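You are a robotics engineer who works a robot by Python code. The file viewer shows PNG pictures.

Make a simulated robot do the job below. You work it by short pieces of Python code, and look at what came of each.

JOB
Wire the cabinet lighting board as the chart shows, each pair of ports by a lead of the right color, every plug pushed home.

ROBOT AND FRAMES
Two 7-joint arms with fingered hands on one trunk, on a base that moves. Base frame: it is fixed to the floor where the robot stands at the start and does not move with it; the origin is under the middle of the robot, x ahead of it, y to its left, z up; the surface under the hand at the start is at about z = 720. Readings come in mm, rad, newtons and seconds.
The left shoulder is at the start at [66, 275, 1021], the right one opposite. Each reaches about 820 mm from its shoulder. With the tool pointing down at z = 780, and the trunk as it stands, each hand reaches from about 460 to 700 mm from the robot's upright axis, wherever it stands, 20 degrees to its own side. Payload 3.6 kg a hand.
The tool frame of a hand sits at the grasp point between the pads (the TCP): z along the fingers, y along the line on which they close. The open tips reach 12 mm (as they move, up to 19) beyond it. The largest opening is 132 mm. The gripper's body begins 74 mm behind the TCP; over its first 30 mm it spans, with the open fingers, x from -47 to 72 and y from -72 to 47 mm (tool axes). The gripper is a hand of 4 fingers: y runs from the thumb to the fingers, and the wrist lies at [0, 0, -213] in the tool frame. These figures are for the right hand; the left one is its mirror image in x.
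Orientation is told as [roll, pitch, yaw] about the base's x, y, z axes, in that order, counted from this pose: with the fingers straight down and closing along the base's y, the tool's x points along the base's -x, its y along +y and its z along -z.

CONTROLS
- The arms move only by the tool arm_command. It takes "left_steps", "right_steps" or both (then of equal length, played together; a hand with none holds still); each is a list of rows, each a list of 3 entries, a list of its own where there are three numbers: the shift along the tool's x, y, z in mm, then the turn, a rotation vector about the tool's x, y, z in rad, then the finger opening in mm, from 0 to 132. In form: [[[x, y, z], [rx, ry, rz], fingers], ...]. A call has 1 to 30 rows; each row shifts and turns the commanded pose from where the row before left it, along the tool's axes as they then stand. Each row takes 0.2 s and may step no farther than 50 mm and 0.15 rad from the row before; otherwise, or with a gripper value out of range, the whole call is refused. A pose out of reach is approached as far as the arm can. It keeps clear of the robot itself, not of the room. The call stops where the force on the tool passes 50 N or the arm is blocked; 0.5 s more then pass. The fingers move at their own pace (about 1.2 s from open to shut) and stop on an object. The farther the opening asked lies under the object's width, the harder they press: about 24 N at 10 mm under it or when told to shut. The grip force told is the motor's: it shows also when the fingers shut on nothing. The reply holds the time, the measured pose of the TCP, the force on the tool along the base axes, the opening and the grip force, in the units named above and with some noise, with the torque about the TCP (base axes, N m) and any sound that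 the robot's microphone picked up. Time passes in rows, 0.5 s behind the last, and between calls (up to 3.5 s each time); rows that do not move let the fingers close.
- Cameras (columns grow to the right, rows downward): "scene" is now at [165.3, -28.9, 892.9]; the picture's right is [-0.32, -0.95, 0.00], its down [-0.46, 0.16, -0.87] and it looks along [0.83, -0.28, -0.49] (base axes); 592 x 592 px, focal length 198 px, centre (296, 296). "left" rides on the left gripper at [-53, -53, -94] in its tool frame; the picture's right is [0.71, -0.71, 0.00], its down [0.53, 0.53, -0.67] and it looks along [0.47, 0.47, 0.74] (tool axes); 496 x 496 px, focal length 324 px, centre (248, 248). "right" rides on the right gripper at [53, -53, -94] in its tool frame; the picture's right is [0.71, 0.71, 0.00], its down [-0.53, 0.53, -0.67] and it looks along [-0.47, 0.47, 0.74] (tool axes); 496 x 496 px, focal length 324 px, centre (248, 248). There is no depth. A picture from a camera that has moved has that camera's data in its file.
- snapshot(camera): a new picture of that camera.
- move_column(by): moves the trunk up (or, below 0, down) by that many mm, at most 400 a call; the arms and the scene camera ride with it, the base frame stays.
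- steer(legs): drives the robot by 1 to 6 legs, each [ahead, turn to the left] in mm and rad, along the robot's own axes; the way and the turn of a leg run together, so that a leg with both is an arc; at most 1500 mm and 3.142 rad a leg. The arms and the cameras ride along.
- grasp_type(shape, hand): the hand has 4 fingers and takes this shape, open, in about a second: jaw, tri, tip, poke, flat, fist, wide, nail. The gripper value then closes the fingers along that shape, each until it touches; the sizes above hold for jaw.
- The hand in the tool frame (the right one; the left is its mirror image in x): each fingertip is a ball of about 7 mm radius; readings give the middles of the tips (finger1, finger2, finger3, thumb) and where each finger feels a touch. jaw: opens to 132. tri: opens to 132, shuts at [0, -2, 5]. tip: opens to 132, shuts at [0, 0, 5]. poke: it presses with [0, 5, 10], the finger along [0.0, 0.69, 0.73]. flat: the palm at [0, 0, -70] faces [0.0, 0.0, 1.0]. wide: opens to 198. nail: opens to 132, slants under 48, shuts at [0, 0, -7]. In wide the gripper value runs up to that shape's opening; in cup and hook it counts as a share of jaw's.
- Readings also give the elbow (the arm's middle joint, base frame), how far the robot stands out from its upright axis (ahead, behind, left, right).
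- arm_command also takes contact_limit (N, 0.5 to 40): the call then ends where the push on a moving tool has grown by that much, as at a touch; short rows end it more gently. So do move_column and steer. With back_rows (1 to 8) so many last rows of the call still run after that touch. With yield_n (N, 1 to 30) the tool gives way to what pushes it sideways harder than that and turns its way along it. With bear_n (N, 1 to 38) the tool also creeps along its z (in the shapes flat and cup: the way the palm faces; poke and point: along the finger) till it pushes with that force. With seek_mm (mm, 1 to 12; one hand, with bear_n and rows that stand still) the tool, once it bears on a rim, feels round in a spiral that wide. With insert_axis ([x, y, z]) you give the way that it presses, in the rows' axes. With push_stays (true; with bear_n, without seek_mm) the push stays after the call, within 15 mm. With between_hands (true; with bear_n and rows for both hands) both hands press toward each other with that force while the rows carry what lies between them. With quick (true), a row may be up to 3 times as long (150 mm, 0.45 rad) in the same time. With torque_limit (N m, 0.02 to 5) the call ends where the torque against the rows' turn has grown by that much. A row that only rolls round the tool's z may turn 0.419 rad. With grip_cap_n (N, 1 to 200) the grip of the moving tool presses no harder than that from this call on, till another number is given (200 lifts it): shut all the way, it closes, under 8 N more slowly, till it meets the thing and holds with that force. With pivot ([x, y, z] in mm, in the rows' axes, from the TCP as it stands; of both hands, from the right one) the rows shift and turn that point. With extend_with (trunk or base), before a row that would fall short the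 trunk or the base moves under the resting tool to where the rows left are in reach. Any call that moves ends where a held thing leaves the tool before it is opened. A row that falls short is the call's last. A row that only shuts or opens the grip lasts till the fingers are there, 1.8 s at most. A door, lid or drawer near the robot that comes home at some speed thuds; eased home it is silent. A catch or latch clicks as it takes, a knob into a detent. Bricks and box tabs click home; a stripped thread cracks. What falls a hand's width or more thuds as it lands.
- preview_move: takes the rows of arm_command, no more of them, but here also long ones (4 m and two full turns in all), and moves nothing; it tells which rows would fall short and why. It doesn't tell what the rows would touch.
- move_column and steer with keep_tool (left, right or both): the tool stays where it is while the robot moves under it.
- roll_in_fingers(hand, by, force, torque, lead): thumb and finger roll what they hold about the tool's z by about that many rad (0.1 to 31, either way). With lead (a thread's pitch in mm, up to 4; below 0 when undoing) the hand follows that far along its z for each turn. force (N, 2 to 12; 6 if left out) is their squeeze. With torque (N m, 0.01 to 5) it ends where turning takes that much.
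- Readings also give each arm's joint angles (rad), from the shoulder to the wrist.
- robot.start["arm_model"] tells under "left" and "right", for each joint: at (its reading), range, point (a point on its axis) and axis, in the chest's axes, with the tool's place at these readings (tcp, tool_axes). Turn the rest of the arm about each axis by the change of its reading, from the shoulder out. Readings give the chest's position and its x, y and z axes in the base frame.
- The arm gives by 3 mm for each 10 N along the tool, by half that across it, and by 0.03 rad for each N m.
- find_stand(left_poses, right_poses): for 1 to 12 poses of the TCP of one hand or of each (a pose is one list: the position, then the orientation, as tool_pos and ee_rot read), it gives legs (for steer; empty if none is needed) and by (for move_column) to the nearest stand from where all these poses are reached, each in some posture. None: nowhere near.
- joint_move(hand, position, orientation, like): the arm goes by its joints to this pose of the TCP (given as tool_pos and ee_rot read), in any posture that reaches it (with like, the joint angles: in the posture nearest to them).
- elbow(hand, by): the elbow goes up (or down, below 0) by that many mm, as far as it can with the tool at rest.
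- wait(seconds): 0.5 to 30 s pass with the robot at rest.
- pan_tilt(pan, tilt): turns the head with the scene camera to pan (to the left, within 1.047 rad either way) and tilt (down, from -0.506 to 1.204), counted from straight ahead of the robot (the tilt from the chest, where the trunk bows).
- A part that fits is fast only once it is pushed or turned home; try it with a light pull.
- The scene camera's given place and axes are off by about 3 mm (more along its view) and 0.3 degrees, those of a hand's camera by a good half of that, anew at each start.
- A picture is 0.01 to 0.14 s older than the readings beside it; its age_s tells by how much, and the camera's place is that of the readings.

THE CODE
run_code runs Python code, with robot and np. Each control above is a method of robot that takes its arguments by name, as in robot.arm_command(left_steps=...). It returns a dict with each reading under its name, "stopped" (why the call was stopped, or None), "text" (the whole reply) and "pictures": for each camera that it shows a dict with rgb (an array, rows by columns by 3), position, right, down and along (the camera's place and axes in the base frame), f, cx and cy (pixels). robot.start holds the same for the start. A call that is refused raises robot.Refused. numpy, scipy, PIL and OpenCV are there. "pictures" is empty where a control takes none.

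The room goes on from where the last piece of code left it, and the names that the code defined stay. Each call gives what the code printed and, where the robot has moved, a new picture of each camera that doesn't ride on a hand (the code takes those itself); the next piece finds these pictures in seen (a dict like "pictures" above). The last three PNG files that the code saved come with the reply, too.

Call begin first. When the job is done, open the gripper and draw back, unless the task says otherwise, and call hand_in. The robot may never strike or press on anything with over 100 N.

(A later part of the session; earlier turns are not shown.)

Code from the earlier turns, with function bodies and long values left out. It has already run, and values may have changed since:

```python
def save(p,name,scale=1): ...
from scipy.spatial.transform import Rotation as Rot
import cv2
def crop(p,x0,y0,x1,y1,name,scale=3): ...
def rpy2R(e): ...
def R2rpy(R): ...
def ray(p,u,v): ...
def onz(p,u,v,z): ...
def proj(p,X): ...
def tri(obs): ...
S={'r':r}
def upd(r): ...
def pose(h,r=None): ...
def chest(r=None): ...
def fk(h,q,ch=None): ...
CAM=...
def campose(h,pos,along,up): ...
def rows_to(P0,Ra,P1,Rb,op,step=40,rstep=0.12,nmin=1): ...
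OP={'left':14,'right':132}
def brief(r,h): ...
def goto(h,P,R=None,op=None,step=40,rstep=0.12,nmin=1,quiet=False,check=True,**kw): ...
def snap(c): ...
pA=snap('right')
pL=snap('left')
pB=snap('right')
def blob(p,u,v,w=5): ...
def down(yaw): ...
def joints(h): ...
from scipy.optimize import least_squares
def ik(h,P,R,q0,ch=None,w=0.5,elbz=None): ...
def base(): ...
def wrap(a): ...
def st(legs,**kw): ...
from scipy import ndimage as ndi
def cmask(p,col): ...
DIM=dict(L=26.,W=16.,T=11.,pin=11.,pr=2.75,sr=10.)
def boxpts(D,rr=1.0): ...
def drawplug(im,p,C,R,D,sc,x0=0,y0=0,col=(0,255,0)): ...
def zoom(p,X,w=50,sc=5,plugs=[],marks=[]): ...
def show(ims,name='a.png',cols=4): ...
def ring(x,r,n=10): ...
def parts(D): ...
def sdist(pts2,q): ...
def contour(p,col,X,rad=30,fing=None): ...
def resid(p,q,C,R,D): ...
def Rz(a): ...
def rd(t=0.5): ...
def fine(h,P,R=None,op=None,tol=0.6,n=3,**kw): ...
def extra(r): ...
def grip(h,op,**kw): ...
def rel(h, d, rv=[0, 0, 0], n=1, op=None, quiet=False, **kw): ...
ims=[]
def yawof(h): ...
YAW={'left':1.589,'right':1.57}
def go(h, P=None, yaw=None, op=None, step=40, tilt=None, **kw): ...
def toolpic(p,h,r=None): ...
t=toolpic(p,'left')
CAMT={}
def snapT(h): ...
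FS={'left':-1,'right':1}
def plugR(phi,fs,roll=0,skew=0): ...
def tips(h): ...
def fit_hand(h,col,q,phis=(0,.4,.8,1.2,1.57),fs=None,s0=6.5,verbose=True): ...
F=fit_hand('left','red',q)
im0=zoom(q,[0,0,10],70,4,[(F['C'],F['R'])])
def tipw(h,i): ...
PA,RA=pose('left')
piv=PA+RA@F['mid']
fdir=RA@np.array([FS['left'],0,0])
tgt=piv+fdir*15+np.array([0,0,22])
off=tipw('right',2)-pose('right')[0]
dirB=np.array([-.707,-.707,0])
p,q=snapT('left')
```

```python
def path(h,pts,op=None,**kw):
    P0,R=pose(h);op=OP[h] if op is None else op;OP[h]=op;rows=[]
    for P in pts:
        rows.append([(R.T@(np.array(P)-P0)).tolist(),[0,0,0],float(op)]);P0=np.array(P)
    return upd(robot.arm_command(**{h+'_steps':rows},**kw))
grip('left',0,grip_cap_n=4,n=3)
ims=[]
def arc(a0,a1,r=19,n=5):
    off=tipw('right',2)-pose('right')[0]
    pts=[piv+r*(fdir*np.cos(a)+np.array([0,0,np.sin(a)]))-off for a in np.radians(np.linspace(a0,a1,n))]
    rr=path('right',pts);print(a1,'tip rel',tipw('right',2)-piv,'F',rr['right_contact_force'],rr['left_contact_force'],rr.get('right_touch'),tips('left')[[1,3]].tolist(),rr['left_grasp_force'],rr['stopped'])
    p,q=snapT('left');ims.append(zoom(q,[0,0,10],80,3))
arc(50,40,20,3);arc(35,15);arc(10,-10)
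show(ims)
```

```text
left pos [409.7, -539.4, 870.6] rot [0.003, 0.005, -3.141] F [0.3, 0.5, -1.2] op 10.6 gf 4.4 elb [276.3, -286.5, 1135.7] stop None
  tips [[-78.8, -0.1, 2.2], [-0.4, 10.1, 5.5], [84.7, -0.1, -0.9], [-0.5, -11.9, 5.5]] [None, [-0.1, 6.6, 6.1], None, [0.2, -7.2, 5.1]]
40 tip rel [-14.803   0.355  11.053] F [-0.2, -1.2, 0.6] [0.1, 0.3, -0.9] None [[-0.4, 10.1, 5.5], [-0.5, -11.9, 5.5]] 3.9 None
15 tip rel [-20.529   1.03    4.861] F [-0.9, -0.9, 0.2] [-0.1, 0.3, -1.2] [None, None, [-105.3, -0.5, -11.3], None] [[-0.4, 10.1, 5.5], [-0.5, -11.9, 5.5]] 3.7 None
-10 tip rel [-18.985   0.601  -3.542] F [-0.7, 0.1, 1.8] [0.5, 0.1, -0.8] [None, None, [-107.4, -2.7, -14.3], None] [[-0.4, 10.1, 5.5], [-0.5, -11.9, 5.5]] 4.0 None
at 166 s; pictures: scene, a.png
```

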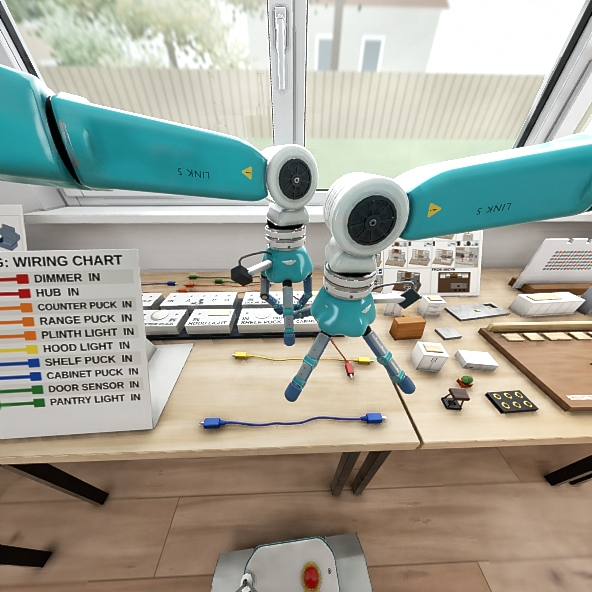

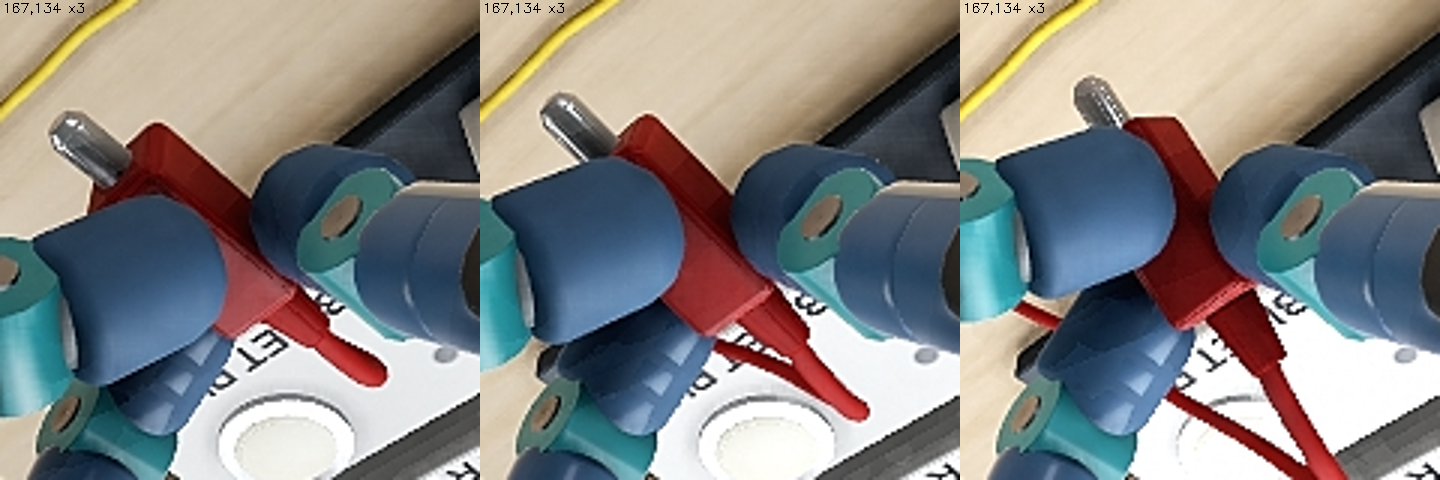

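```python
ims=[]
arc(-15,-30,18.5);arc(-35,-50,18.5)
grip('left',0,grip_cap_n=15,n=3)
p,q=snapT('left');ims.append(zoom(q,[0,0,10],80,3))
rel('right',dirB*40+[0,0,5],n=4)
rel('right',[0,-80,30],n=4)
p,q=snapT('left');ims.append(zoom(q,[0,0,10],80,3))
F=fit_hand('left','red',q)
ims.append(zoom(q,[0,0,15],48,5,[(F['C'],F['R'])]))
ims.append(p['rgb'])
show(ims,cols=3)
```

```text
-30 tip rel [-14.899  -0.612  -7.037] F [-1.9, -0.8, 1.6] [1.7, -0.2, -1.6] [None, None, [-112.0, -4.5, -19.0], None] [[-0.4, 10.1, 5.5], [-0.5, -11.9, 5.5]] 3.9 None
-50 tip rel [-10.719   0.786 -15.551] F [-0.1, -0.4, -0.1] [0.6, -0.2, 0.0] [None, None, [-112.3, -4.2, -18.9], None] [[0.0, 8.9, 3.6], [0.2, -10.2, 4.0]] 4.0 None
left pos [409.7, -539.4, 870.6] rot [0.003, 0.005, -3.141] F [0.1, -0.1, -0.3] op 9.2 gf 15.5 elb [277.5, -285.9, 1133.1] stop None
  tips [[-76.3, 0.0, 3.8], [0.5, 7.8, 4.2], [76.4, -0.5, 4.1], [-0.3, -8.1, 3.1]] [None, [0.1, 7.3, 3.2], None, [-0.2, -6.3, 3.4]]
right pos [292.5, -640.5, 837.2] rot [-0.001, 0.001, 0.782] F [0.1, -0.3, 0.1] op 196.4 gf 0.0 elb [263.2, -923.2, 1115.1] stop None
right pos [295.4, -720.4, 868.8] rot [-0.001, -0.001, 0.782] F [-0.4, 0.5, -0.9] op 196.4 gf 0.0 elb [232.0, -995.8, 1151.4] stop None
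left phi -7.4 s 25.9 w -0.7 t 32.8 roll -3.3 skew -21.5 inl 0.23 n 305 mid [ 0.1  -0.15  3.65] axis [-0.923 -0.366 -0.12 ] tip [-41.212 -16.925 -34.79 ]
at 172 s; pictures: scene, a.png
```

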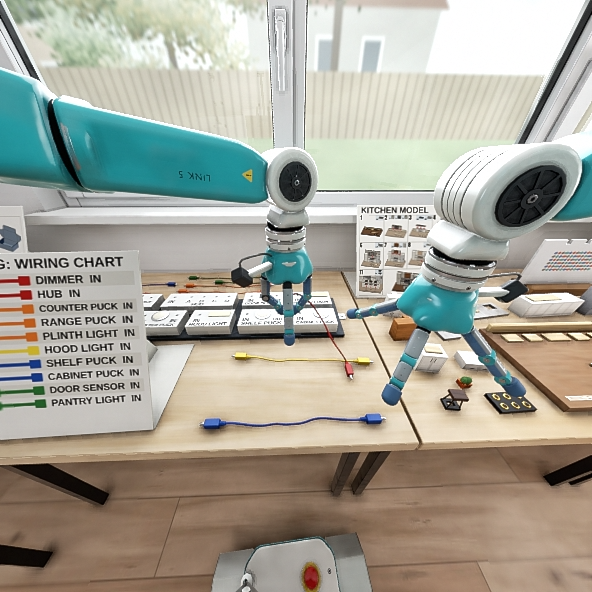

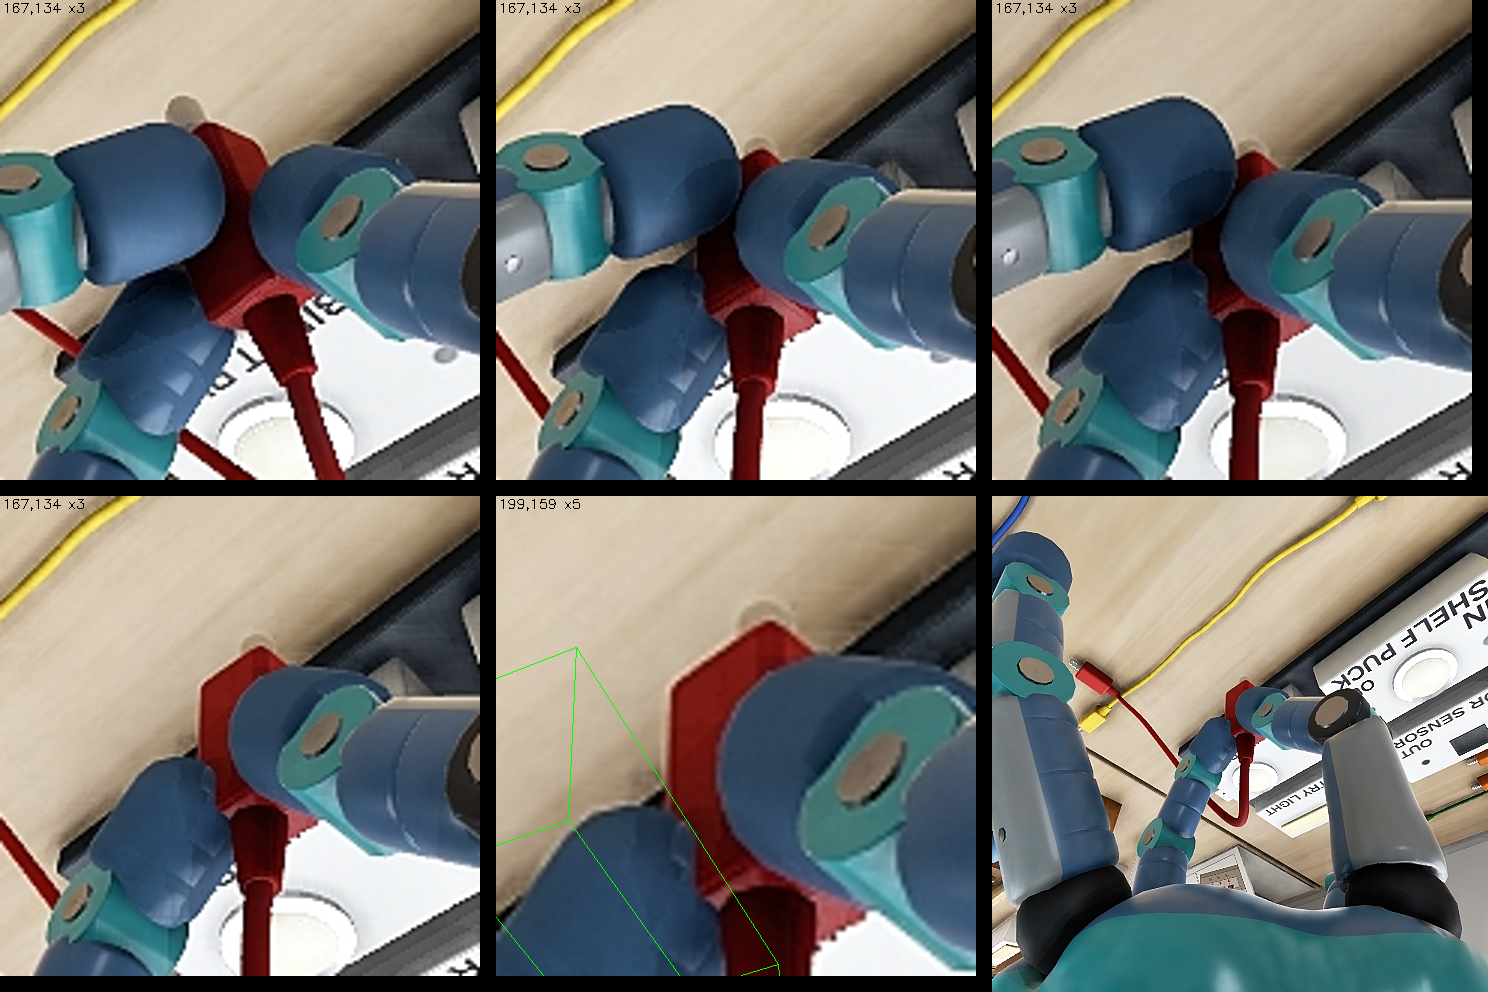

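```python
PA,RA=pose('left')
# right camera looks along +y, 15 deg down, hand above/behind the camera
P,R=campose('right',PA+np.array([0,-230,30]),[0,1,-0.15],(0,0,-1))
print(P,R2rpy(R),R[:,2])
goto('right',P+[0,-30,30],R)
goto('right',P,R)
p=snap('right')
im=zoom(p,PA,50,8)
show([np.rot90(im,2).copy(),np.rot90(p['rgb'],2).copy()])
print(tips('left'),S['r'].get('left_touch'))
```

```text
[ 409.5   -651.88   875.608] [ 0.527 -0.466  0.657] [ 0.     0.636 -0.772]
right pos [407.7, -679.3, 902.8] rot [0.526, -0.468, 0.662] F [0.1, 0.0, -0.1] op 196.4 gf 0.0 elb [205.6, -1015.6, 1124.1] stop None
    left_touch : [None, [-0.1, 7.2, 4.2], None, [0.9, -6.1, 4.4]]
right pos [413.0, -653.7, 875.3] rot [0.527, -0.464, 0.653] F [-0.3, -0.3, 0.2] op 196.4 gf 0.1 elb [218.7, -992.0, 1102.4] stop None
    left_touch : [None, [0.7, 7.1, 5.0], None, [-0.1, -5.3, 4.0]]
[[-76.3   0.    3.8]
 [  0.5   7.8   4.2]
 [ 74.6  -0.2   4.8]
 [  0.3  -8.3   3. ]] [None, [0.7, 7.1, 5.0], None, [-0.1, -5.3, 4.0]]
at 175 s; pictures: scene, a.png
```

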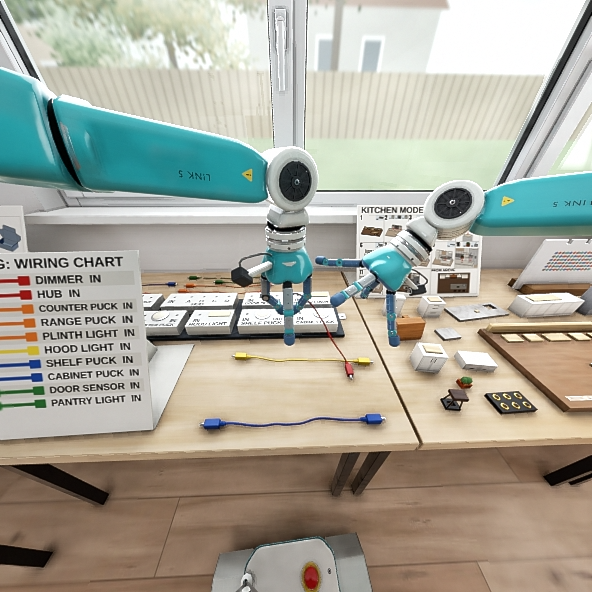

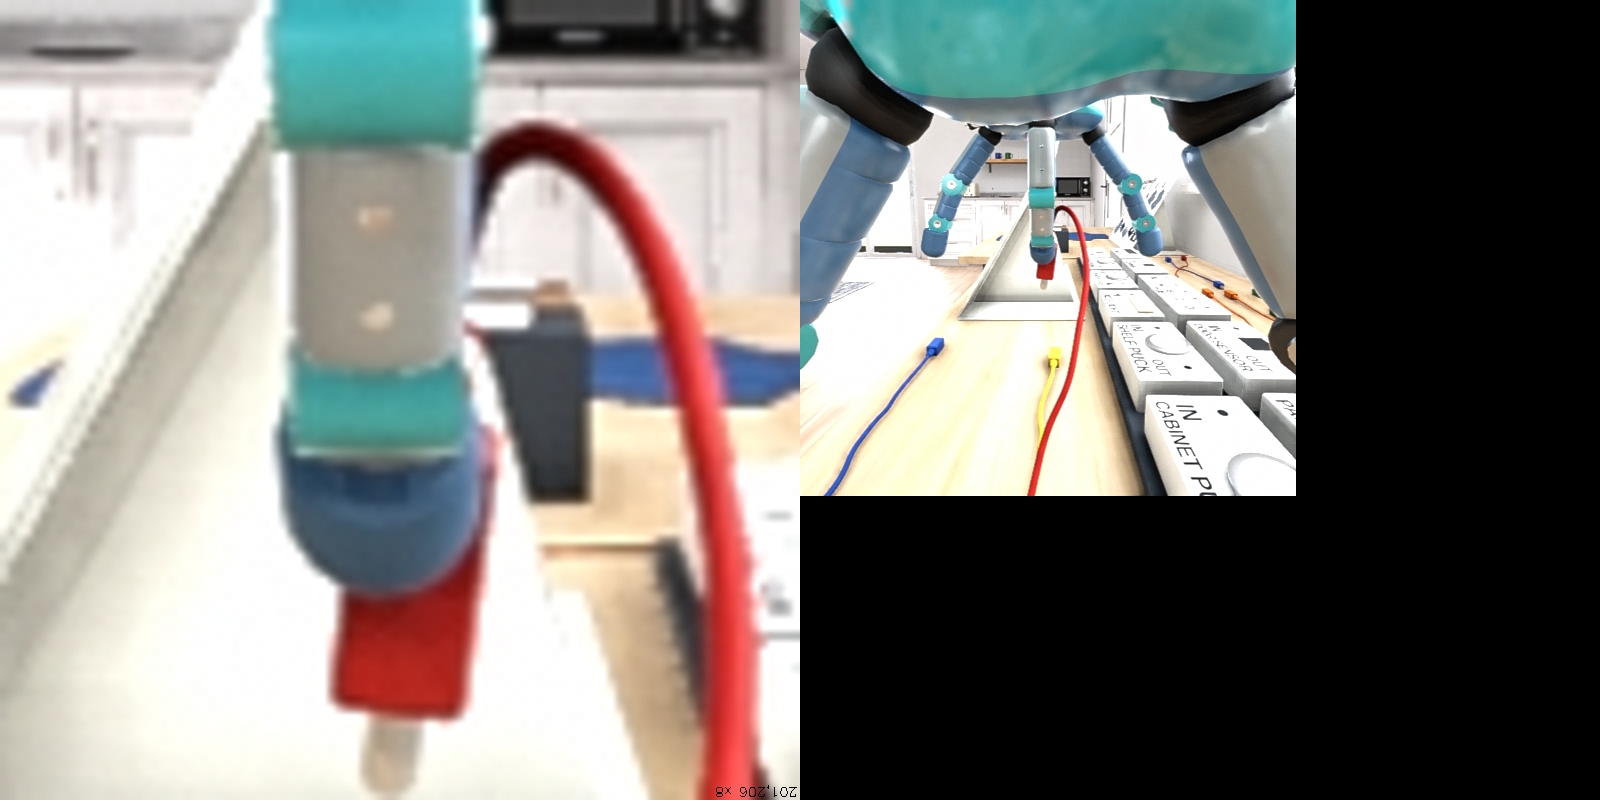

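```python
pside=p; rside=S['r']
def fmask(p):
    hsv=cv2.cvtColor(p['rgb'],cv2.COLOR_RGB2HSV).astype(float);H=hsv[...,0]*2;Sx=hsv[...,1]/255
    return (H>165)&(H<232)&(Sx>0.2)&(Sx<0.68)
def cauchy(sc,nprior):
    def L(z):
        n=len(z)-nprior;o=np.vstack([z,np.ones_like(z),np.zeros_like(z)]);t=1+z[:n]/sc**2
        o[0,:n]=sc**2*np.log(t);o[1,:n]=1/t;o[2,:n]=-1/(sc**2*t**2);return o
    return L
def goodpts(q,col,X,rad):
    pts=contour(q,col,np.array(X,float),rad)
    fm=ndi.binary_opening(fmask(q),np.ones((3,3)));fm=ndi.binary_dilation(fm,iterations=3)
    if len(pts)==0: return pts
    i=np.clip(pts.astype(int),0,q['rgb'].shape[0]-1)
    return pts[~fm[i[:,1],i[:,0]]]
def fit_hand(h,col,qs,phis=(1.2,1.4,1.6),fs=None,s0=6.5,t0=None,verbose=True):
    fs=FS[h] if fs is None else fs
    if isinstance(qs,dict): qs=[qs]
    T=tips(h);mid=(T[1]+T[3])/2
    t0=-2.5*fs if t0 is None else t0   # plug centre lies on the side away from the top face
    best=None
    P0=[goodpts(q,col,mid+np.array([fs*np.cos(np.mean(phis)),0,np.sin(np.mean(phis))])*4,24) for q in qs]
    def model(x):
        R=plugR(x[0],fs,x[4],x[5]);return mid+R@x[1:4],R
    for ph in phis:
        x=np.array([ph,s0,0,-t0,0,0.])
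        for sc,gate in [(4,14),(1.5,6),(0.7,4)]:
            C,R=model(x);PP=[pts[np.abs(resid(q,pts,C,R,DIM))<gate] if len(pts) else pts for q,pts in zip(qs,P0)]
            def f(x):
                C,R=model(x)
                return np.concatenate([resid(q,pts,C,R,DIM) for q,pts in zip(qs,PP) if len(pts)]+[[(x[1]-s0)*0.3,x[2]*2.0,(x[3]+t0)*0.4,x[4]*15,x[5]*30]])
            x=least_squares(f,x,loss=cauchy(sc,5),x_scale=[.05,1,1,1,.05,.05],max_nfev=25).x
        C,R=model(x);d=np.concatenate([resid(q,pts,C,R,DIM) for q,pts in zip(qs,P0) if len(pts)])
        score=np.exp(-d**2/2).sum()-0.5*np.sum(f(x)[-5:]**2)
        if best is None or score>best[0]: best=(score,x,len(d))
    score,x,n=best;C,R=model(x)
    tip=C+R[:,0]*(DIM['L']/2+DIM['pin'])
    if verbose: print(f'{h} phi {np.degrees(x[0]):.1f} s {x[1]:.1f} w {x[2]:.1f} t {x[3]:.1f} roll {np.degrees(x[4]):.1f} skew {np.degrees(x[5]):.1f} score {score:.0f}/{n} mid',mid.round(1),'axis',R[:,0],'tip',tip.round(1))
    return dict(C=C,R=R,phi=x[0],tip=tip,mid=mid,x=x,score=score)
print(plugR(0,-1),plugR(0,1))
p,q=snapT('left');qs=toolpic(pside,'left',rside)
ims=[]
for t0 in (2.5,-2.5):
    F1=fit_hand('left','red',q,t0=t0);F2=fit_hand('left','red',[q,qs],t0=t0)
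    ims+=[zoom(q,[0,0,10],50,5,[(F1['C'],F1['R'])]),zoom(q,[0,0,10],50,5,[(F2['C'],F2['R'])]),zoom(qs,[0,0,10],50,5,[(F2['C'],F2['R'])])]
show(ims,cols=3)
```

```text
[[-1.  0.  0.]
 [ 0.  1.  0.]
 [ 0.  0. -1.]] [[1. 0. 0.]
 [0. 1. 0.]
 [0. 0. 1.]]
left phi 85.2 s 6.2 w 0.2 t -3.2 roll 0.8 skew -5.4 score 68/260 mid [ 0.4 -0.3  3.6] axis [-0.084 -0.093  0.992] tip [ 1.1 -2.7 32.9]
left phi 85.3 s 5.7 w -0.2 t -2.8 roll 2.5 skew -5.6 score 77/485 mid [ 0.4 -0.3  3.6] axis [-0.082 -0.097  0.992] tip [ 0.9 -3.1 32.3]
left phi 85.4 s 6.0 w 0.1 t -3.0 roll 0.7 skew -5.2 score 66/260 mid [ 0.4 -0.3  3.6] axis [-0.079 -0.091  0.993] tip [ 1.1 -2.8 32.6]
left phi 85.3 s 5.6 w -0.4 t -2.7 roll 2.5 skew -5.7 score 75/485 mid [ 0.4 -0.3  3.6] axis [-0.081 -0.099  0.992] tip [ 0.7 -3.4 32.2]
at 175 s; pictures: a.png
```

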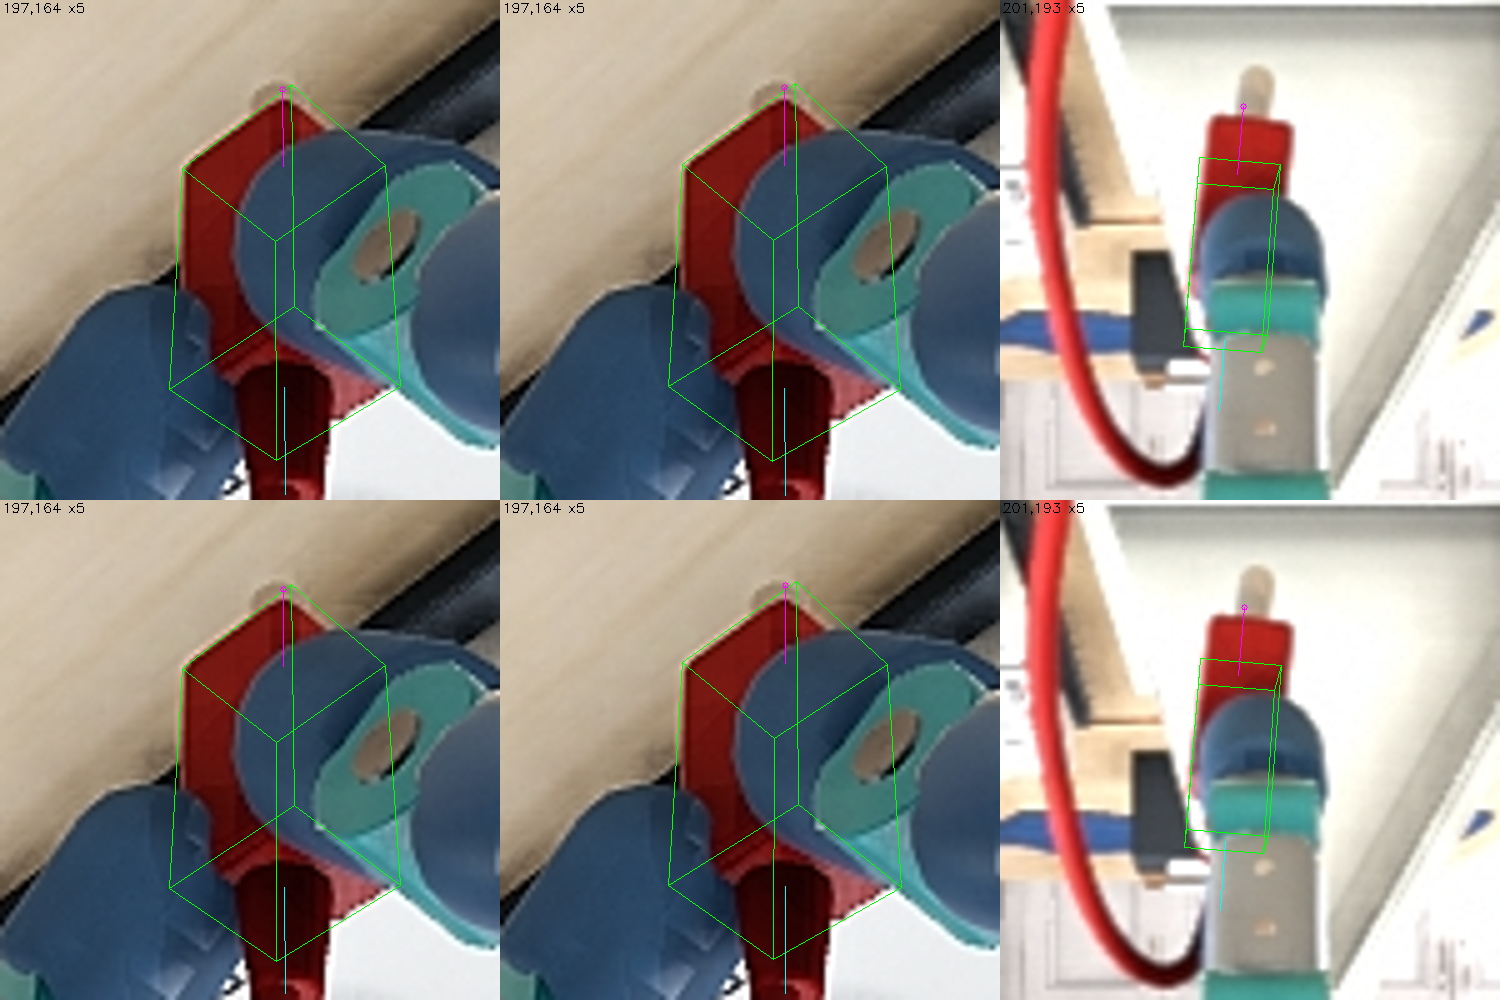

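```python
LOG=[]
def snap(c):
    p=robot.snapshot(camera=c)['pictures'][c]
    if c!='scene': LOG.append((c,p))
    return p
LOG+= [('right',pA),('right',pB),('left',pL),('right',pside),('left',p)]
go('right',[380,-740,900],yaw=0.6)
upd(robot.grasp_type(shape='tip',hand='right'));OP['right']=30
go('left',[410,-510,835],step=10)
go('right',[370,-720,820],yaw=0.5)
rd()
p=snap('right');save(p,'a.png',1.5)
upd(robot.pan_tilt(pan=-0.1,tilt=0.75))
```

```text
right pos [379.5, -741.7, 901.3] rot [0.002, -0.002, 0.6] F [-0.2, 0.8, 0.2] op 196.4 gf 0.1 elb [245.9, -988.1, 1186.0] stop None
    left_touch : [None, [0.8, 6.7, 5.1], None, [0.1, -5.7, 3.6]]
left pos [409.6, -507.1, 832.9] rot [-0.001, -0.006, -3.138] F [0.2, 1.4, 0.6] op 9.0 gf 15.1 elb [273.6, -264.2, 1115.4] stop None
    left_touch : [None, [0.4, 6.7, 5.4], None, [-0.4, -5.8, 4.5]]
right pos [365.1, -720.0, 818.3] rot [0.0, 0.01, 0.496] F [0.4, -0.3, 0.4] op 85.5 gf 0.0 elb [248.2, -964.9, 1134.2] stop None
    left_touch : [None, [1.4, 6.5, 4.9], None, [-0.6, -6.4, 3.9]]
at 182 s; pictures: scene, a.png
```

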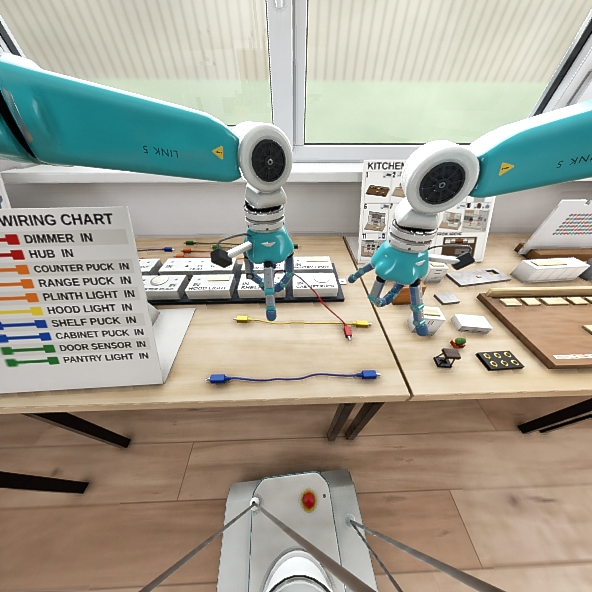

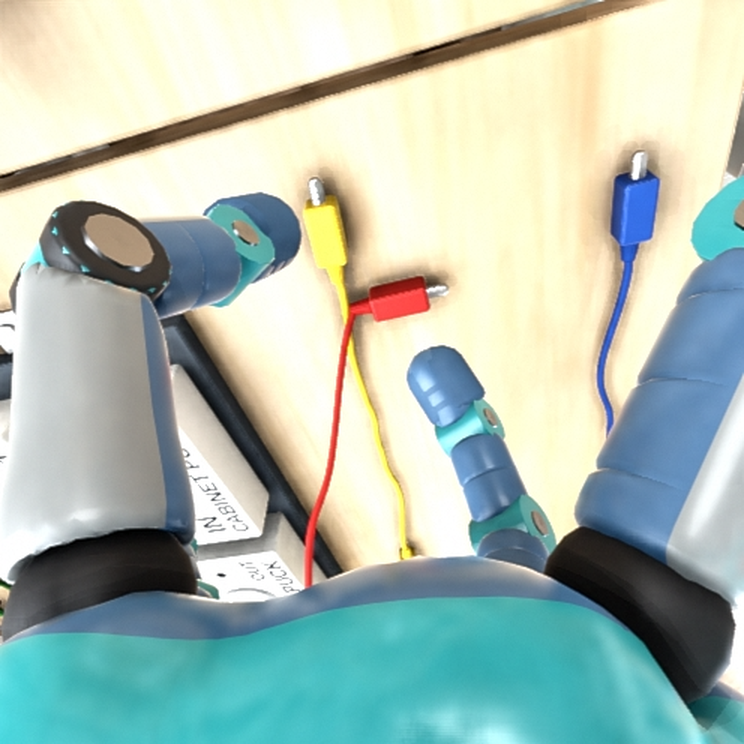

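```python
def fit_table(p,col,X0,yaws=None,zs=720.,verbose=True,rad=24):
    z=zs+DIM['T']/2;X0=np.array([X0[0],X0[1],z],float)
    pts=goodpts(p,col,X0,rad)
    # centre guess from the thick part of the colour mask
    m=cmask(p,col);u,v=proj(p,X0);d=(X0-p['position'])@p['along'];k=p['f']/d
    dt=ndi.distance_transform_edt(ndi.binary_closing(m,iterations=1));yy,xx=np.mgrid[:m.shape[0],:m.shape[1]]
    sel=(dt>3.2*k)&(np.hypot(xx-u,yy-v)<22*k)
    if sel.sum()>3: X0=onz(p,xx[sel].mean()+.5,yy[sel].mean()+.5,z)
    best=None
    for yw in (np.arange(8)*np.pi/4 if yaws is None else yaws):
        x=np.array([X0[0],X0[1],yw])
        for sc,gate in [(4,14),(1.5,6),(0.7,3)]:
            PP=pts[np.abs(resid(p,pts,np.r_[x[:2],z],Rz(x[2]),DIM))<gate]
            if len(PP)<5: break
            x=least_squares(lambda x:resid(p,PP,np.r_[x[:2],z],Rz(x[2]),DIM),x,loss='cauchy',f_scale=sc,x_scale=[1,1,.05],max_nfev=25).x
        score=np.exp(-resid(p,pts,np.r_[x[:2],z],Rz(x[2]),DIM)**2/2).sum()
        if best is None or score>best[0]: best=(score,x)
    score,x=best
    if verbose: print(f'{col} at {x[0]:.1f} {x[1]:.1f} dir {np.degrees(wrap(x[2])):.1f} score {score:.0f}/{len(pts)}')
    return np.r_[x[:2],z],wrap(x[2])
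C,th=fit_table(p,'red',onz(p,400/1.5,299/1.5,726))
im0=zoom(p,C,50,4,[(C,Rz(th))])
def pickyaw(h,th,fs):
    y=th if fs<0 else th-np.pi
    return YAW[h]+wrap(y-YAW[h])
def dirv(a): return np.array([np.cos(a),np.sin(a),0])
yw=pickyaw('right',th,1);print(yw)
go('right',C-6*dirv(th)+[0,0,50],yaw=yw,op=30,step=15);rd()
p=snap('right');C,th=fit_table(p,'red',C,[th])
show([im0,zoom(p,C,50,4,[(C,Rz(th))]),p['rgb']])
```

```text
red at 366.0 -671.3 dir 178.1 score 113/200
-0.03283180519486528
right pos [373.7, -673.8, 777.9] rot [0.006, 0.0, -0.034] F [0.1, 0.7, -1.2] op 30.5 gf 0.2 elb [258.2, -918.1, 1089.6] stop None
    left_touch : [None, [0.9, 7.5, 4.9], None, [-0.7, -6.2, 4.3]]
red at 365.5 -669.7 dir 179.2 score 121/220
at 184 s; pictures: scene, a.png
```

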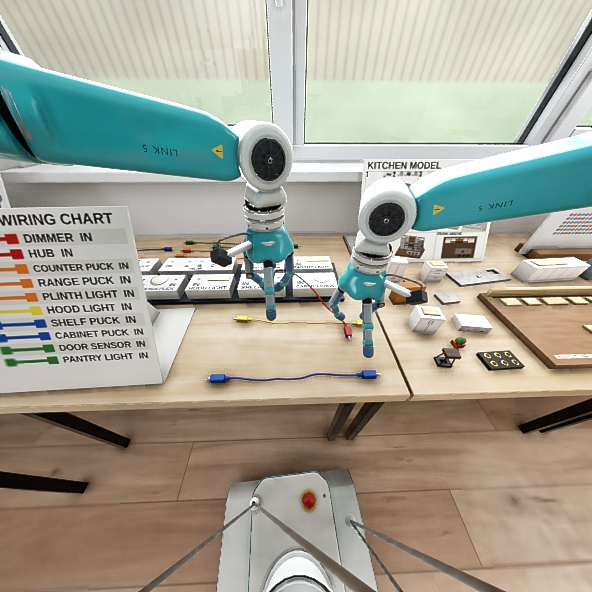

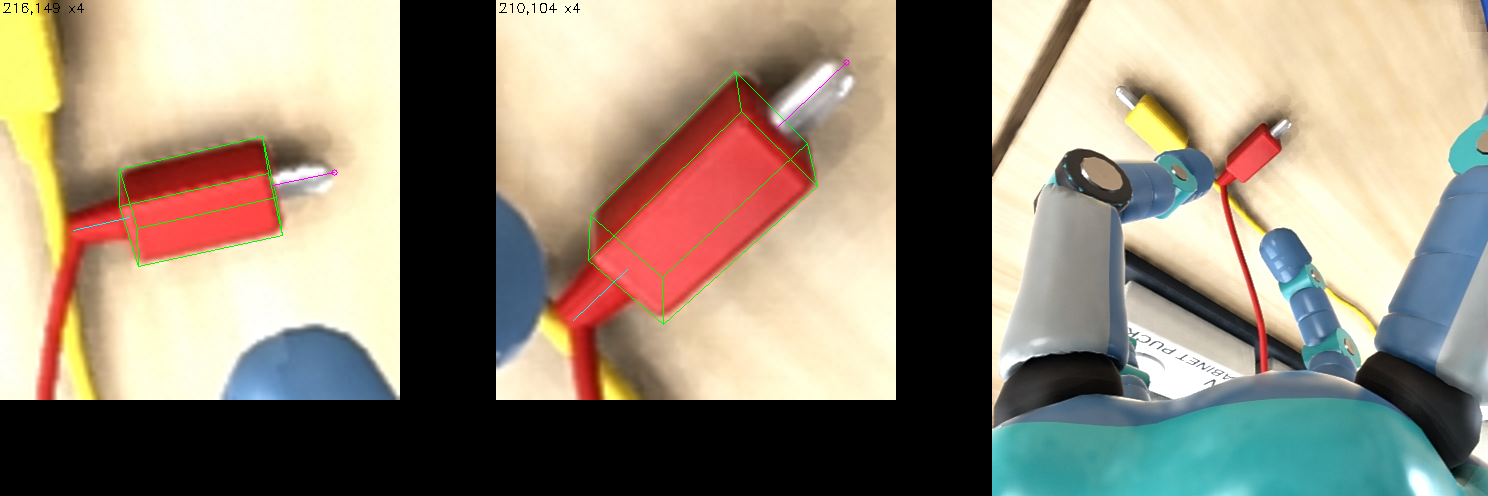

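```python
def extra(r):
    for k in r:
        if k not in robot.start and k!='pictures' and 'joints allow' not in k and not k.endswith('_touch') and not k.startswith('stopped in'): print('   ',k,':',r[k])
def pinch(h,C,th,fs=None,zs=720.,s=5.5,op=26,cap=10):
    fs=FS[h] if fs is None else fs
    yw=pickyaw(h,th,fs);P=C-s*dirv(th);P[2]=zs+24
    go(h,P,yaw=yw,op=op,step=10,quiet=True,contact_limit=4);rd()
    fine(h,P,down(yw),tol=0.8,n=2)
    P[2]=zs+10
    r=goto(h,P,down(yw),step=2,contact_limit=2,quiet=True)
    print('down',r[h+'_tool_pos'],'target',P.round(1),r.get(h+'_touch'))
    grip(h,0,grip_cap_n=cap,n=4)
pinch('right',C,th)
r=rel('right',[0,0,40],n=5)
p,q=snapT('right');F=fit_hand('right','red',q,phis=(0,),t0=-2)
show([zoom(q,[0,0,5],60,4,[(F['C'],F['R'])]),p['rgb']])
```

```text
right pos [371.1, -669.9, 732.7] rot [0.001, 0.002, -0.017] F [-0.2, 0.4, -0.1] op 24.6 gf 0.0 elb [250.3, -905.8, 1068.0] stop stopped in row 7 (right hand): the force on the tool changed by as much as was asked; the commanded pose now lies on the row's line, as far along as the tool got
down [371.1, -669.9, 732.7] target [ 371.  -669.8  730. ] None
right pos [371.2, -669.9, 732.5] rot [0.001, 0.004, -0.017] F [-0.5, -0.5, -0.3] op 9.1 gf 10.2 elb [250.3, -905.8, 1068.0] stop None
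  tips [[78.6, -1.1, 3.1], [0.2, 9.7, 5.0], [-79.0, 0.0, 3.6], [0.8, -11.0, 4.7]] [None, [0.3, 6.9, 4.5], None, [0.0, -6.2, 4.8]]
right pos [372.2, -670.7, 773.5] rot [0.001, 0.004, -0.017] F [0.2, 0.8, 0.1] op 9.1 gf 9.7 elb [256.5, -917.8, 1088.6] stop None
right phi 8.7 s 3.0 w -0.4 t 5.8 roll -5.2 skew 4.0 score 91/304 mid [ 0.5 -0.7  4.8] axis [0.986 0.07  0.151] tip [25.2  1.3 14.5]
at 195 s; pictures: scene, a.png
```

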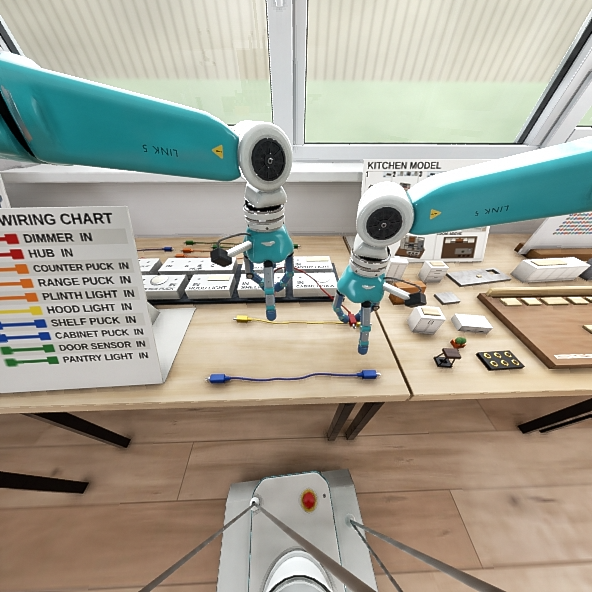

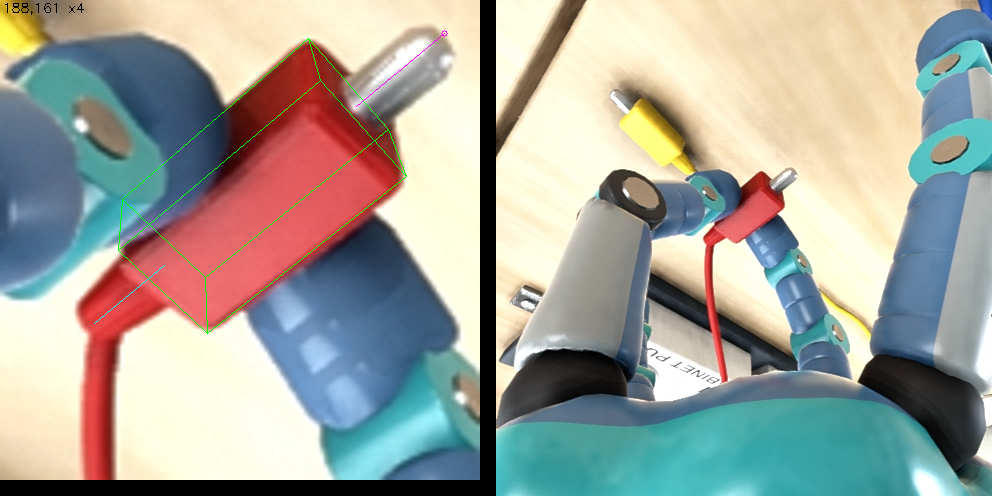

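```python
def go2(PL,yL,PR,yR,step=25,rstep=0.12,quiet=False,tL=None,tR=None,check=True,**kw):
    T={}
    for h,P,y,t in (('left',PL,yL,tL),('right',PR,yR,tR)):
        P0,Ra=pose(h);y0=YAW[h]+wrap(yawof(h)-YAW[h]);y=y0 if y is None else y
        assert abs(y-y0)<3.0
        R=down(y) if t is None else Rot.from_rotvec(t).as_matrix()@down(y)
        T[h]=(P0,Ra,P0 if P is None else np.array(P,float),R,y)
    n=max(len(rows_to(*T[h][:4],OP[h],step,rstep)) for h in T)
    rows={h+'_steps':rows_to(*T[h][:4],OP[h],step,rstep,nmin=n) for h in T}
    if check and n<=30:
        pr=robot.preview_move(**rows)
        if 'fall short' in pr['text']: raise RuntimeError(pr['text'])
    for i in range(0,n,30):
        r=upd(robot.arm_command(**{k:v[i:i+30] for k,v in rows.items()},**kw))
        if r['stopped']: break
    for h in T:
        YAW[h]=T[h][4]
        if not quiet or r['stopped']: brief(r,h)
    extra(r);return r
D2R=np.pi/180
go2([420,-460,900],None,[410,-660,880],None)
st([[70,-0.03]])
CAL=[]
for zl,yl,zr,yr,x in [(900,180,880,45,520),(830,135,830,90,540),(960,90,950,135,530),(830,45,830,130,540),(850,90,860,45,530),(825,175,825,-10,560)]:
    go2([x,-430,zl],yl*D2R,[x,-630,zr],yr*D2R,quiet=True);rd(1)
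    for h in('left','right'): CAL.append((h,snap(h),pose(h)))
    print(S['r']['left_opening'],S['r']['right_opening'],S['r']['left_elbow'])
show([c[1]['rgb'] for c in CAL],cols=4)
```

```text
left pos [420.8, -458.5, 899.2] rot [0.003, 0.002, -3.14] F [0.0, 0.2, -0.4] op 9.0 gf 15.0 elb [278.2, -206.2, 1155.0] stop None
right pos [408.8, -660.4, 881.3] rot [0.002, -0.006, -0.016] F [0.0, 0.1, -0.6] op 9.1 gf 10.3 elb [277.7, -914.0, 1144.1] stop None
steer [[70.0, -0.03]] -> [9.7, -527.0, -0.005] None
9.0 9.1 [357.4, -190.3, 1155.5]
9.0 9.1 [355.8, -224.3, 1123.7]
9.0 9.1 [362.7, -186.7, 1200.6]
9.0 9.1 [355.6, -221.5, 1131.9]
9.0 9.1 [353.7, -209.6, 1137.7]
9.0 9.1 [351.6, -241.2, 1120.5]
at 219 s; pictures: scene, a.png
```

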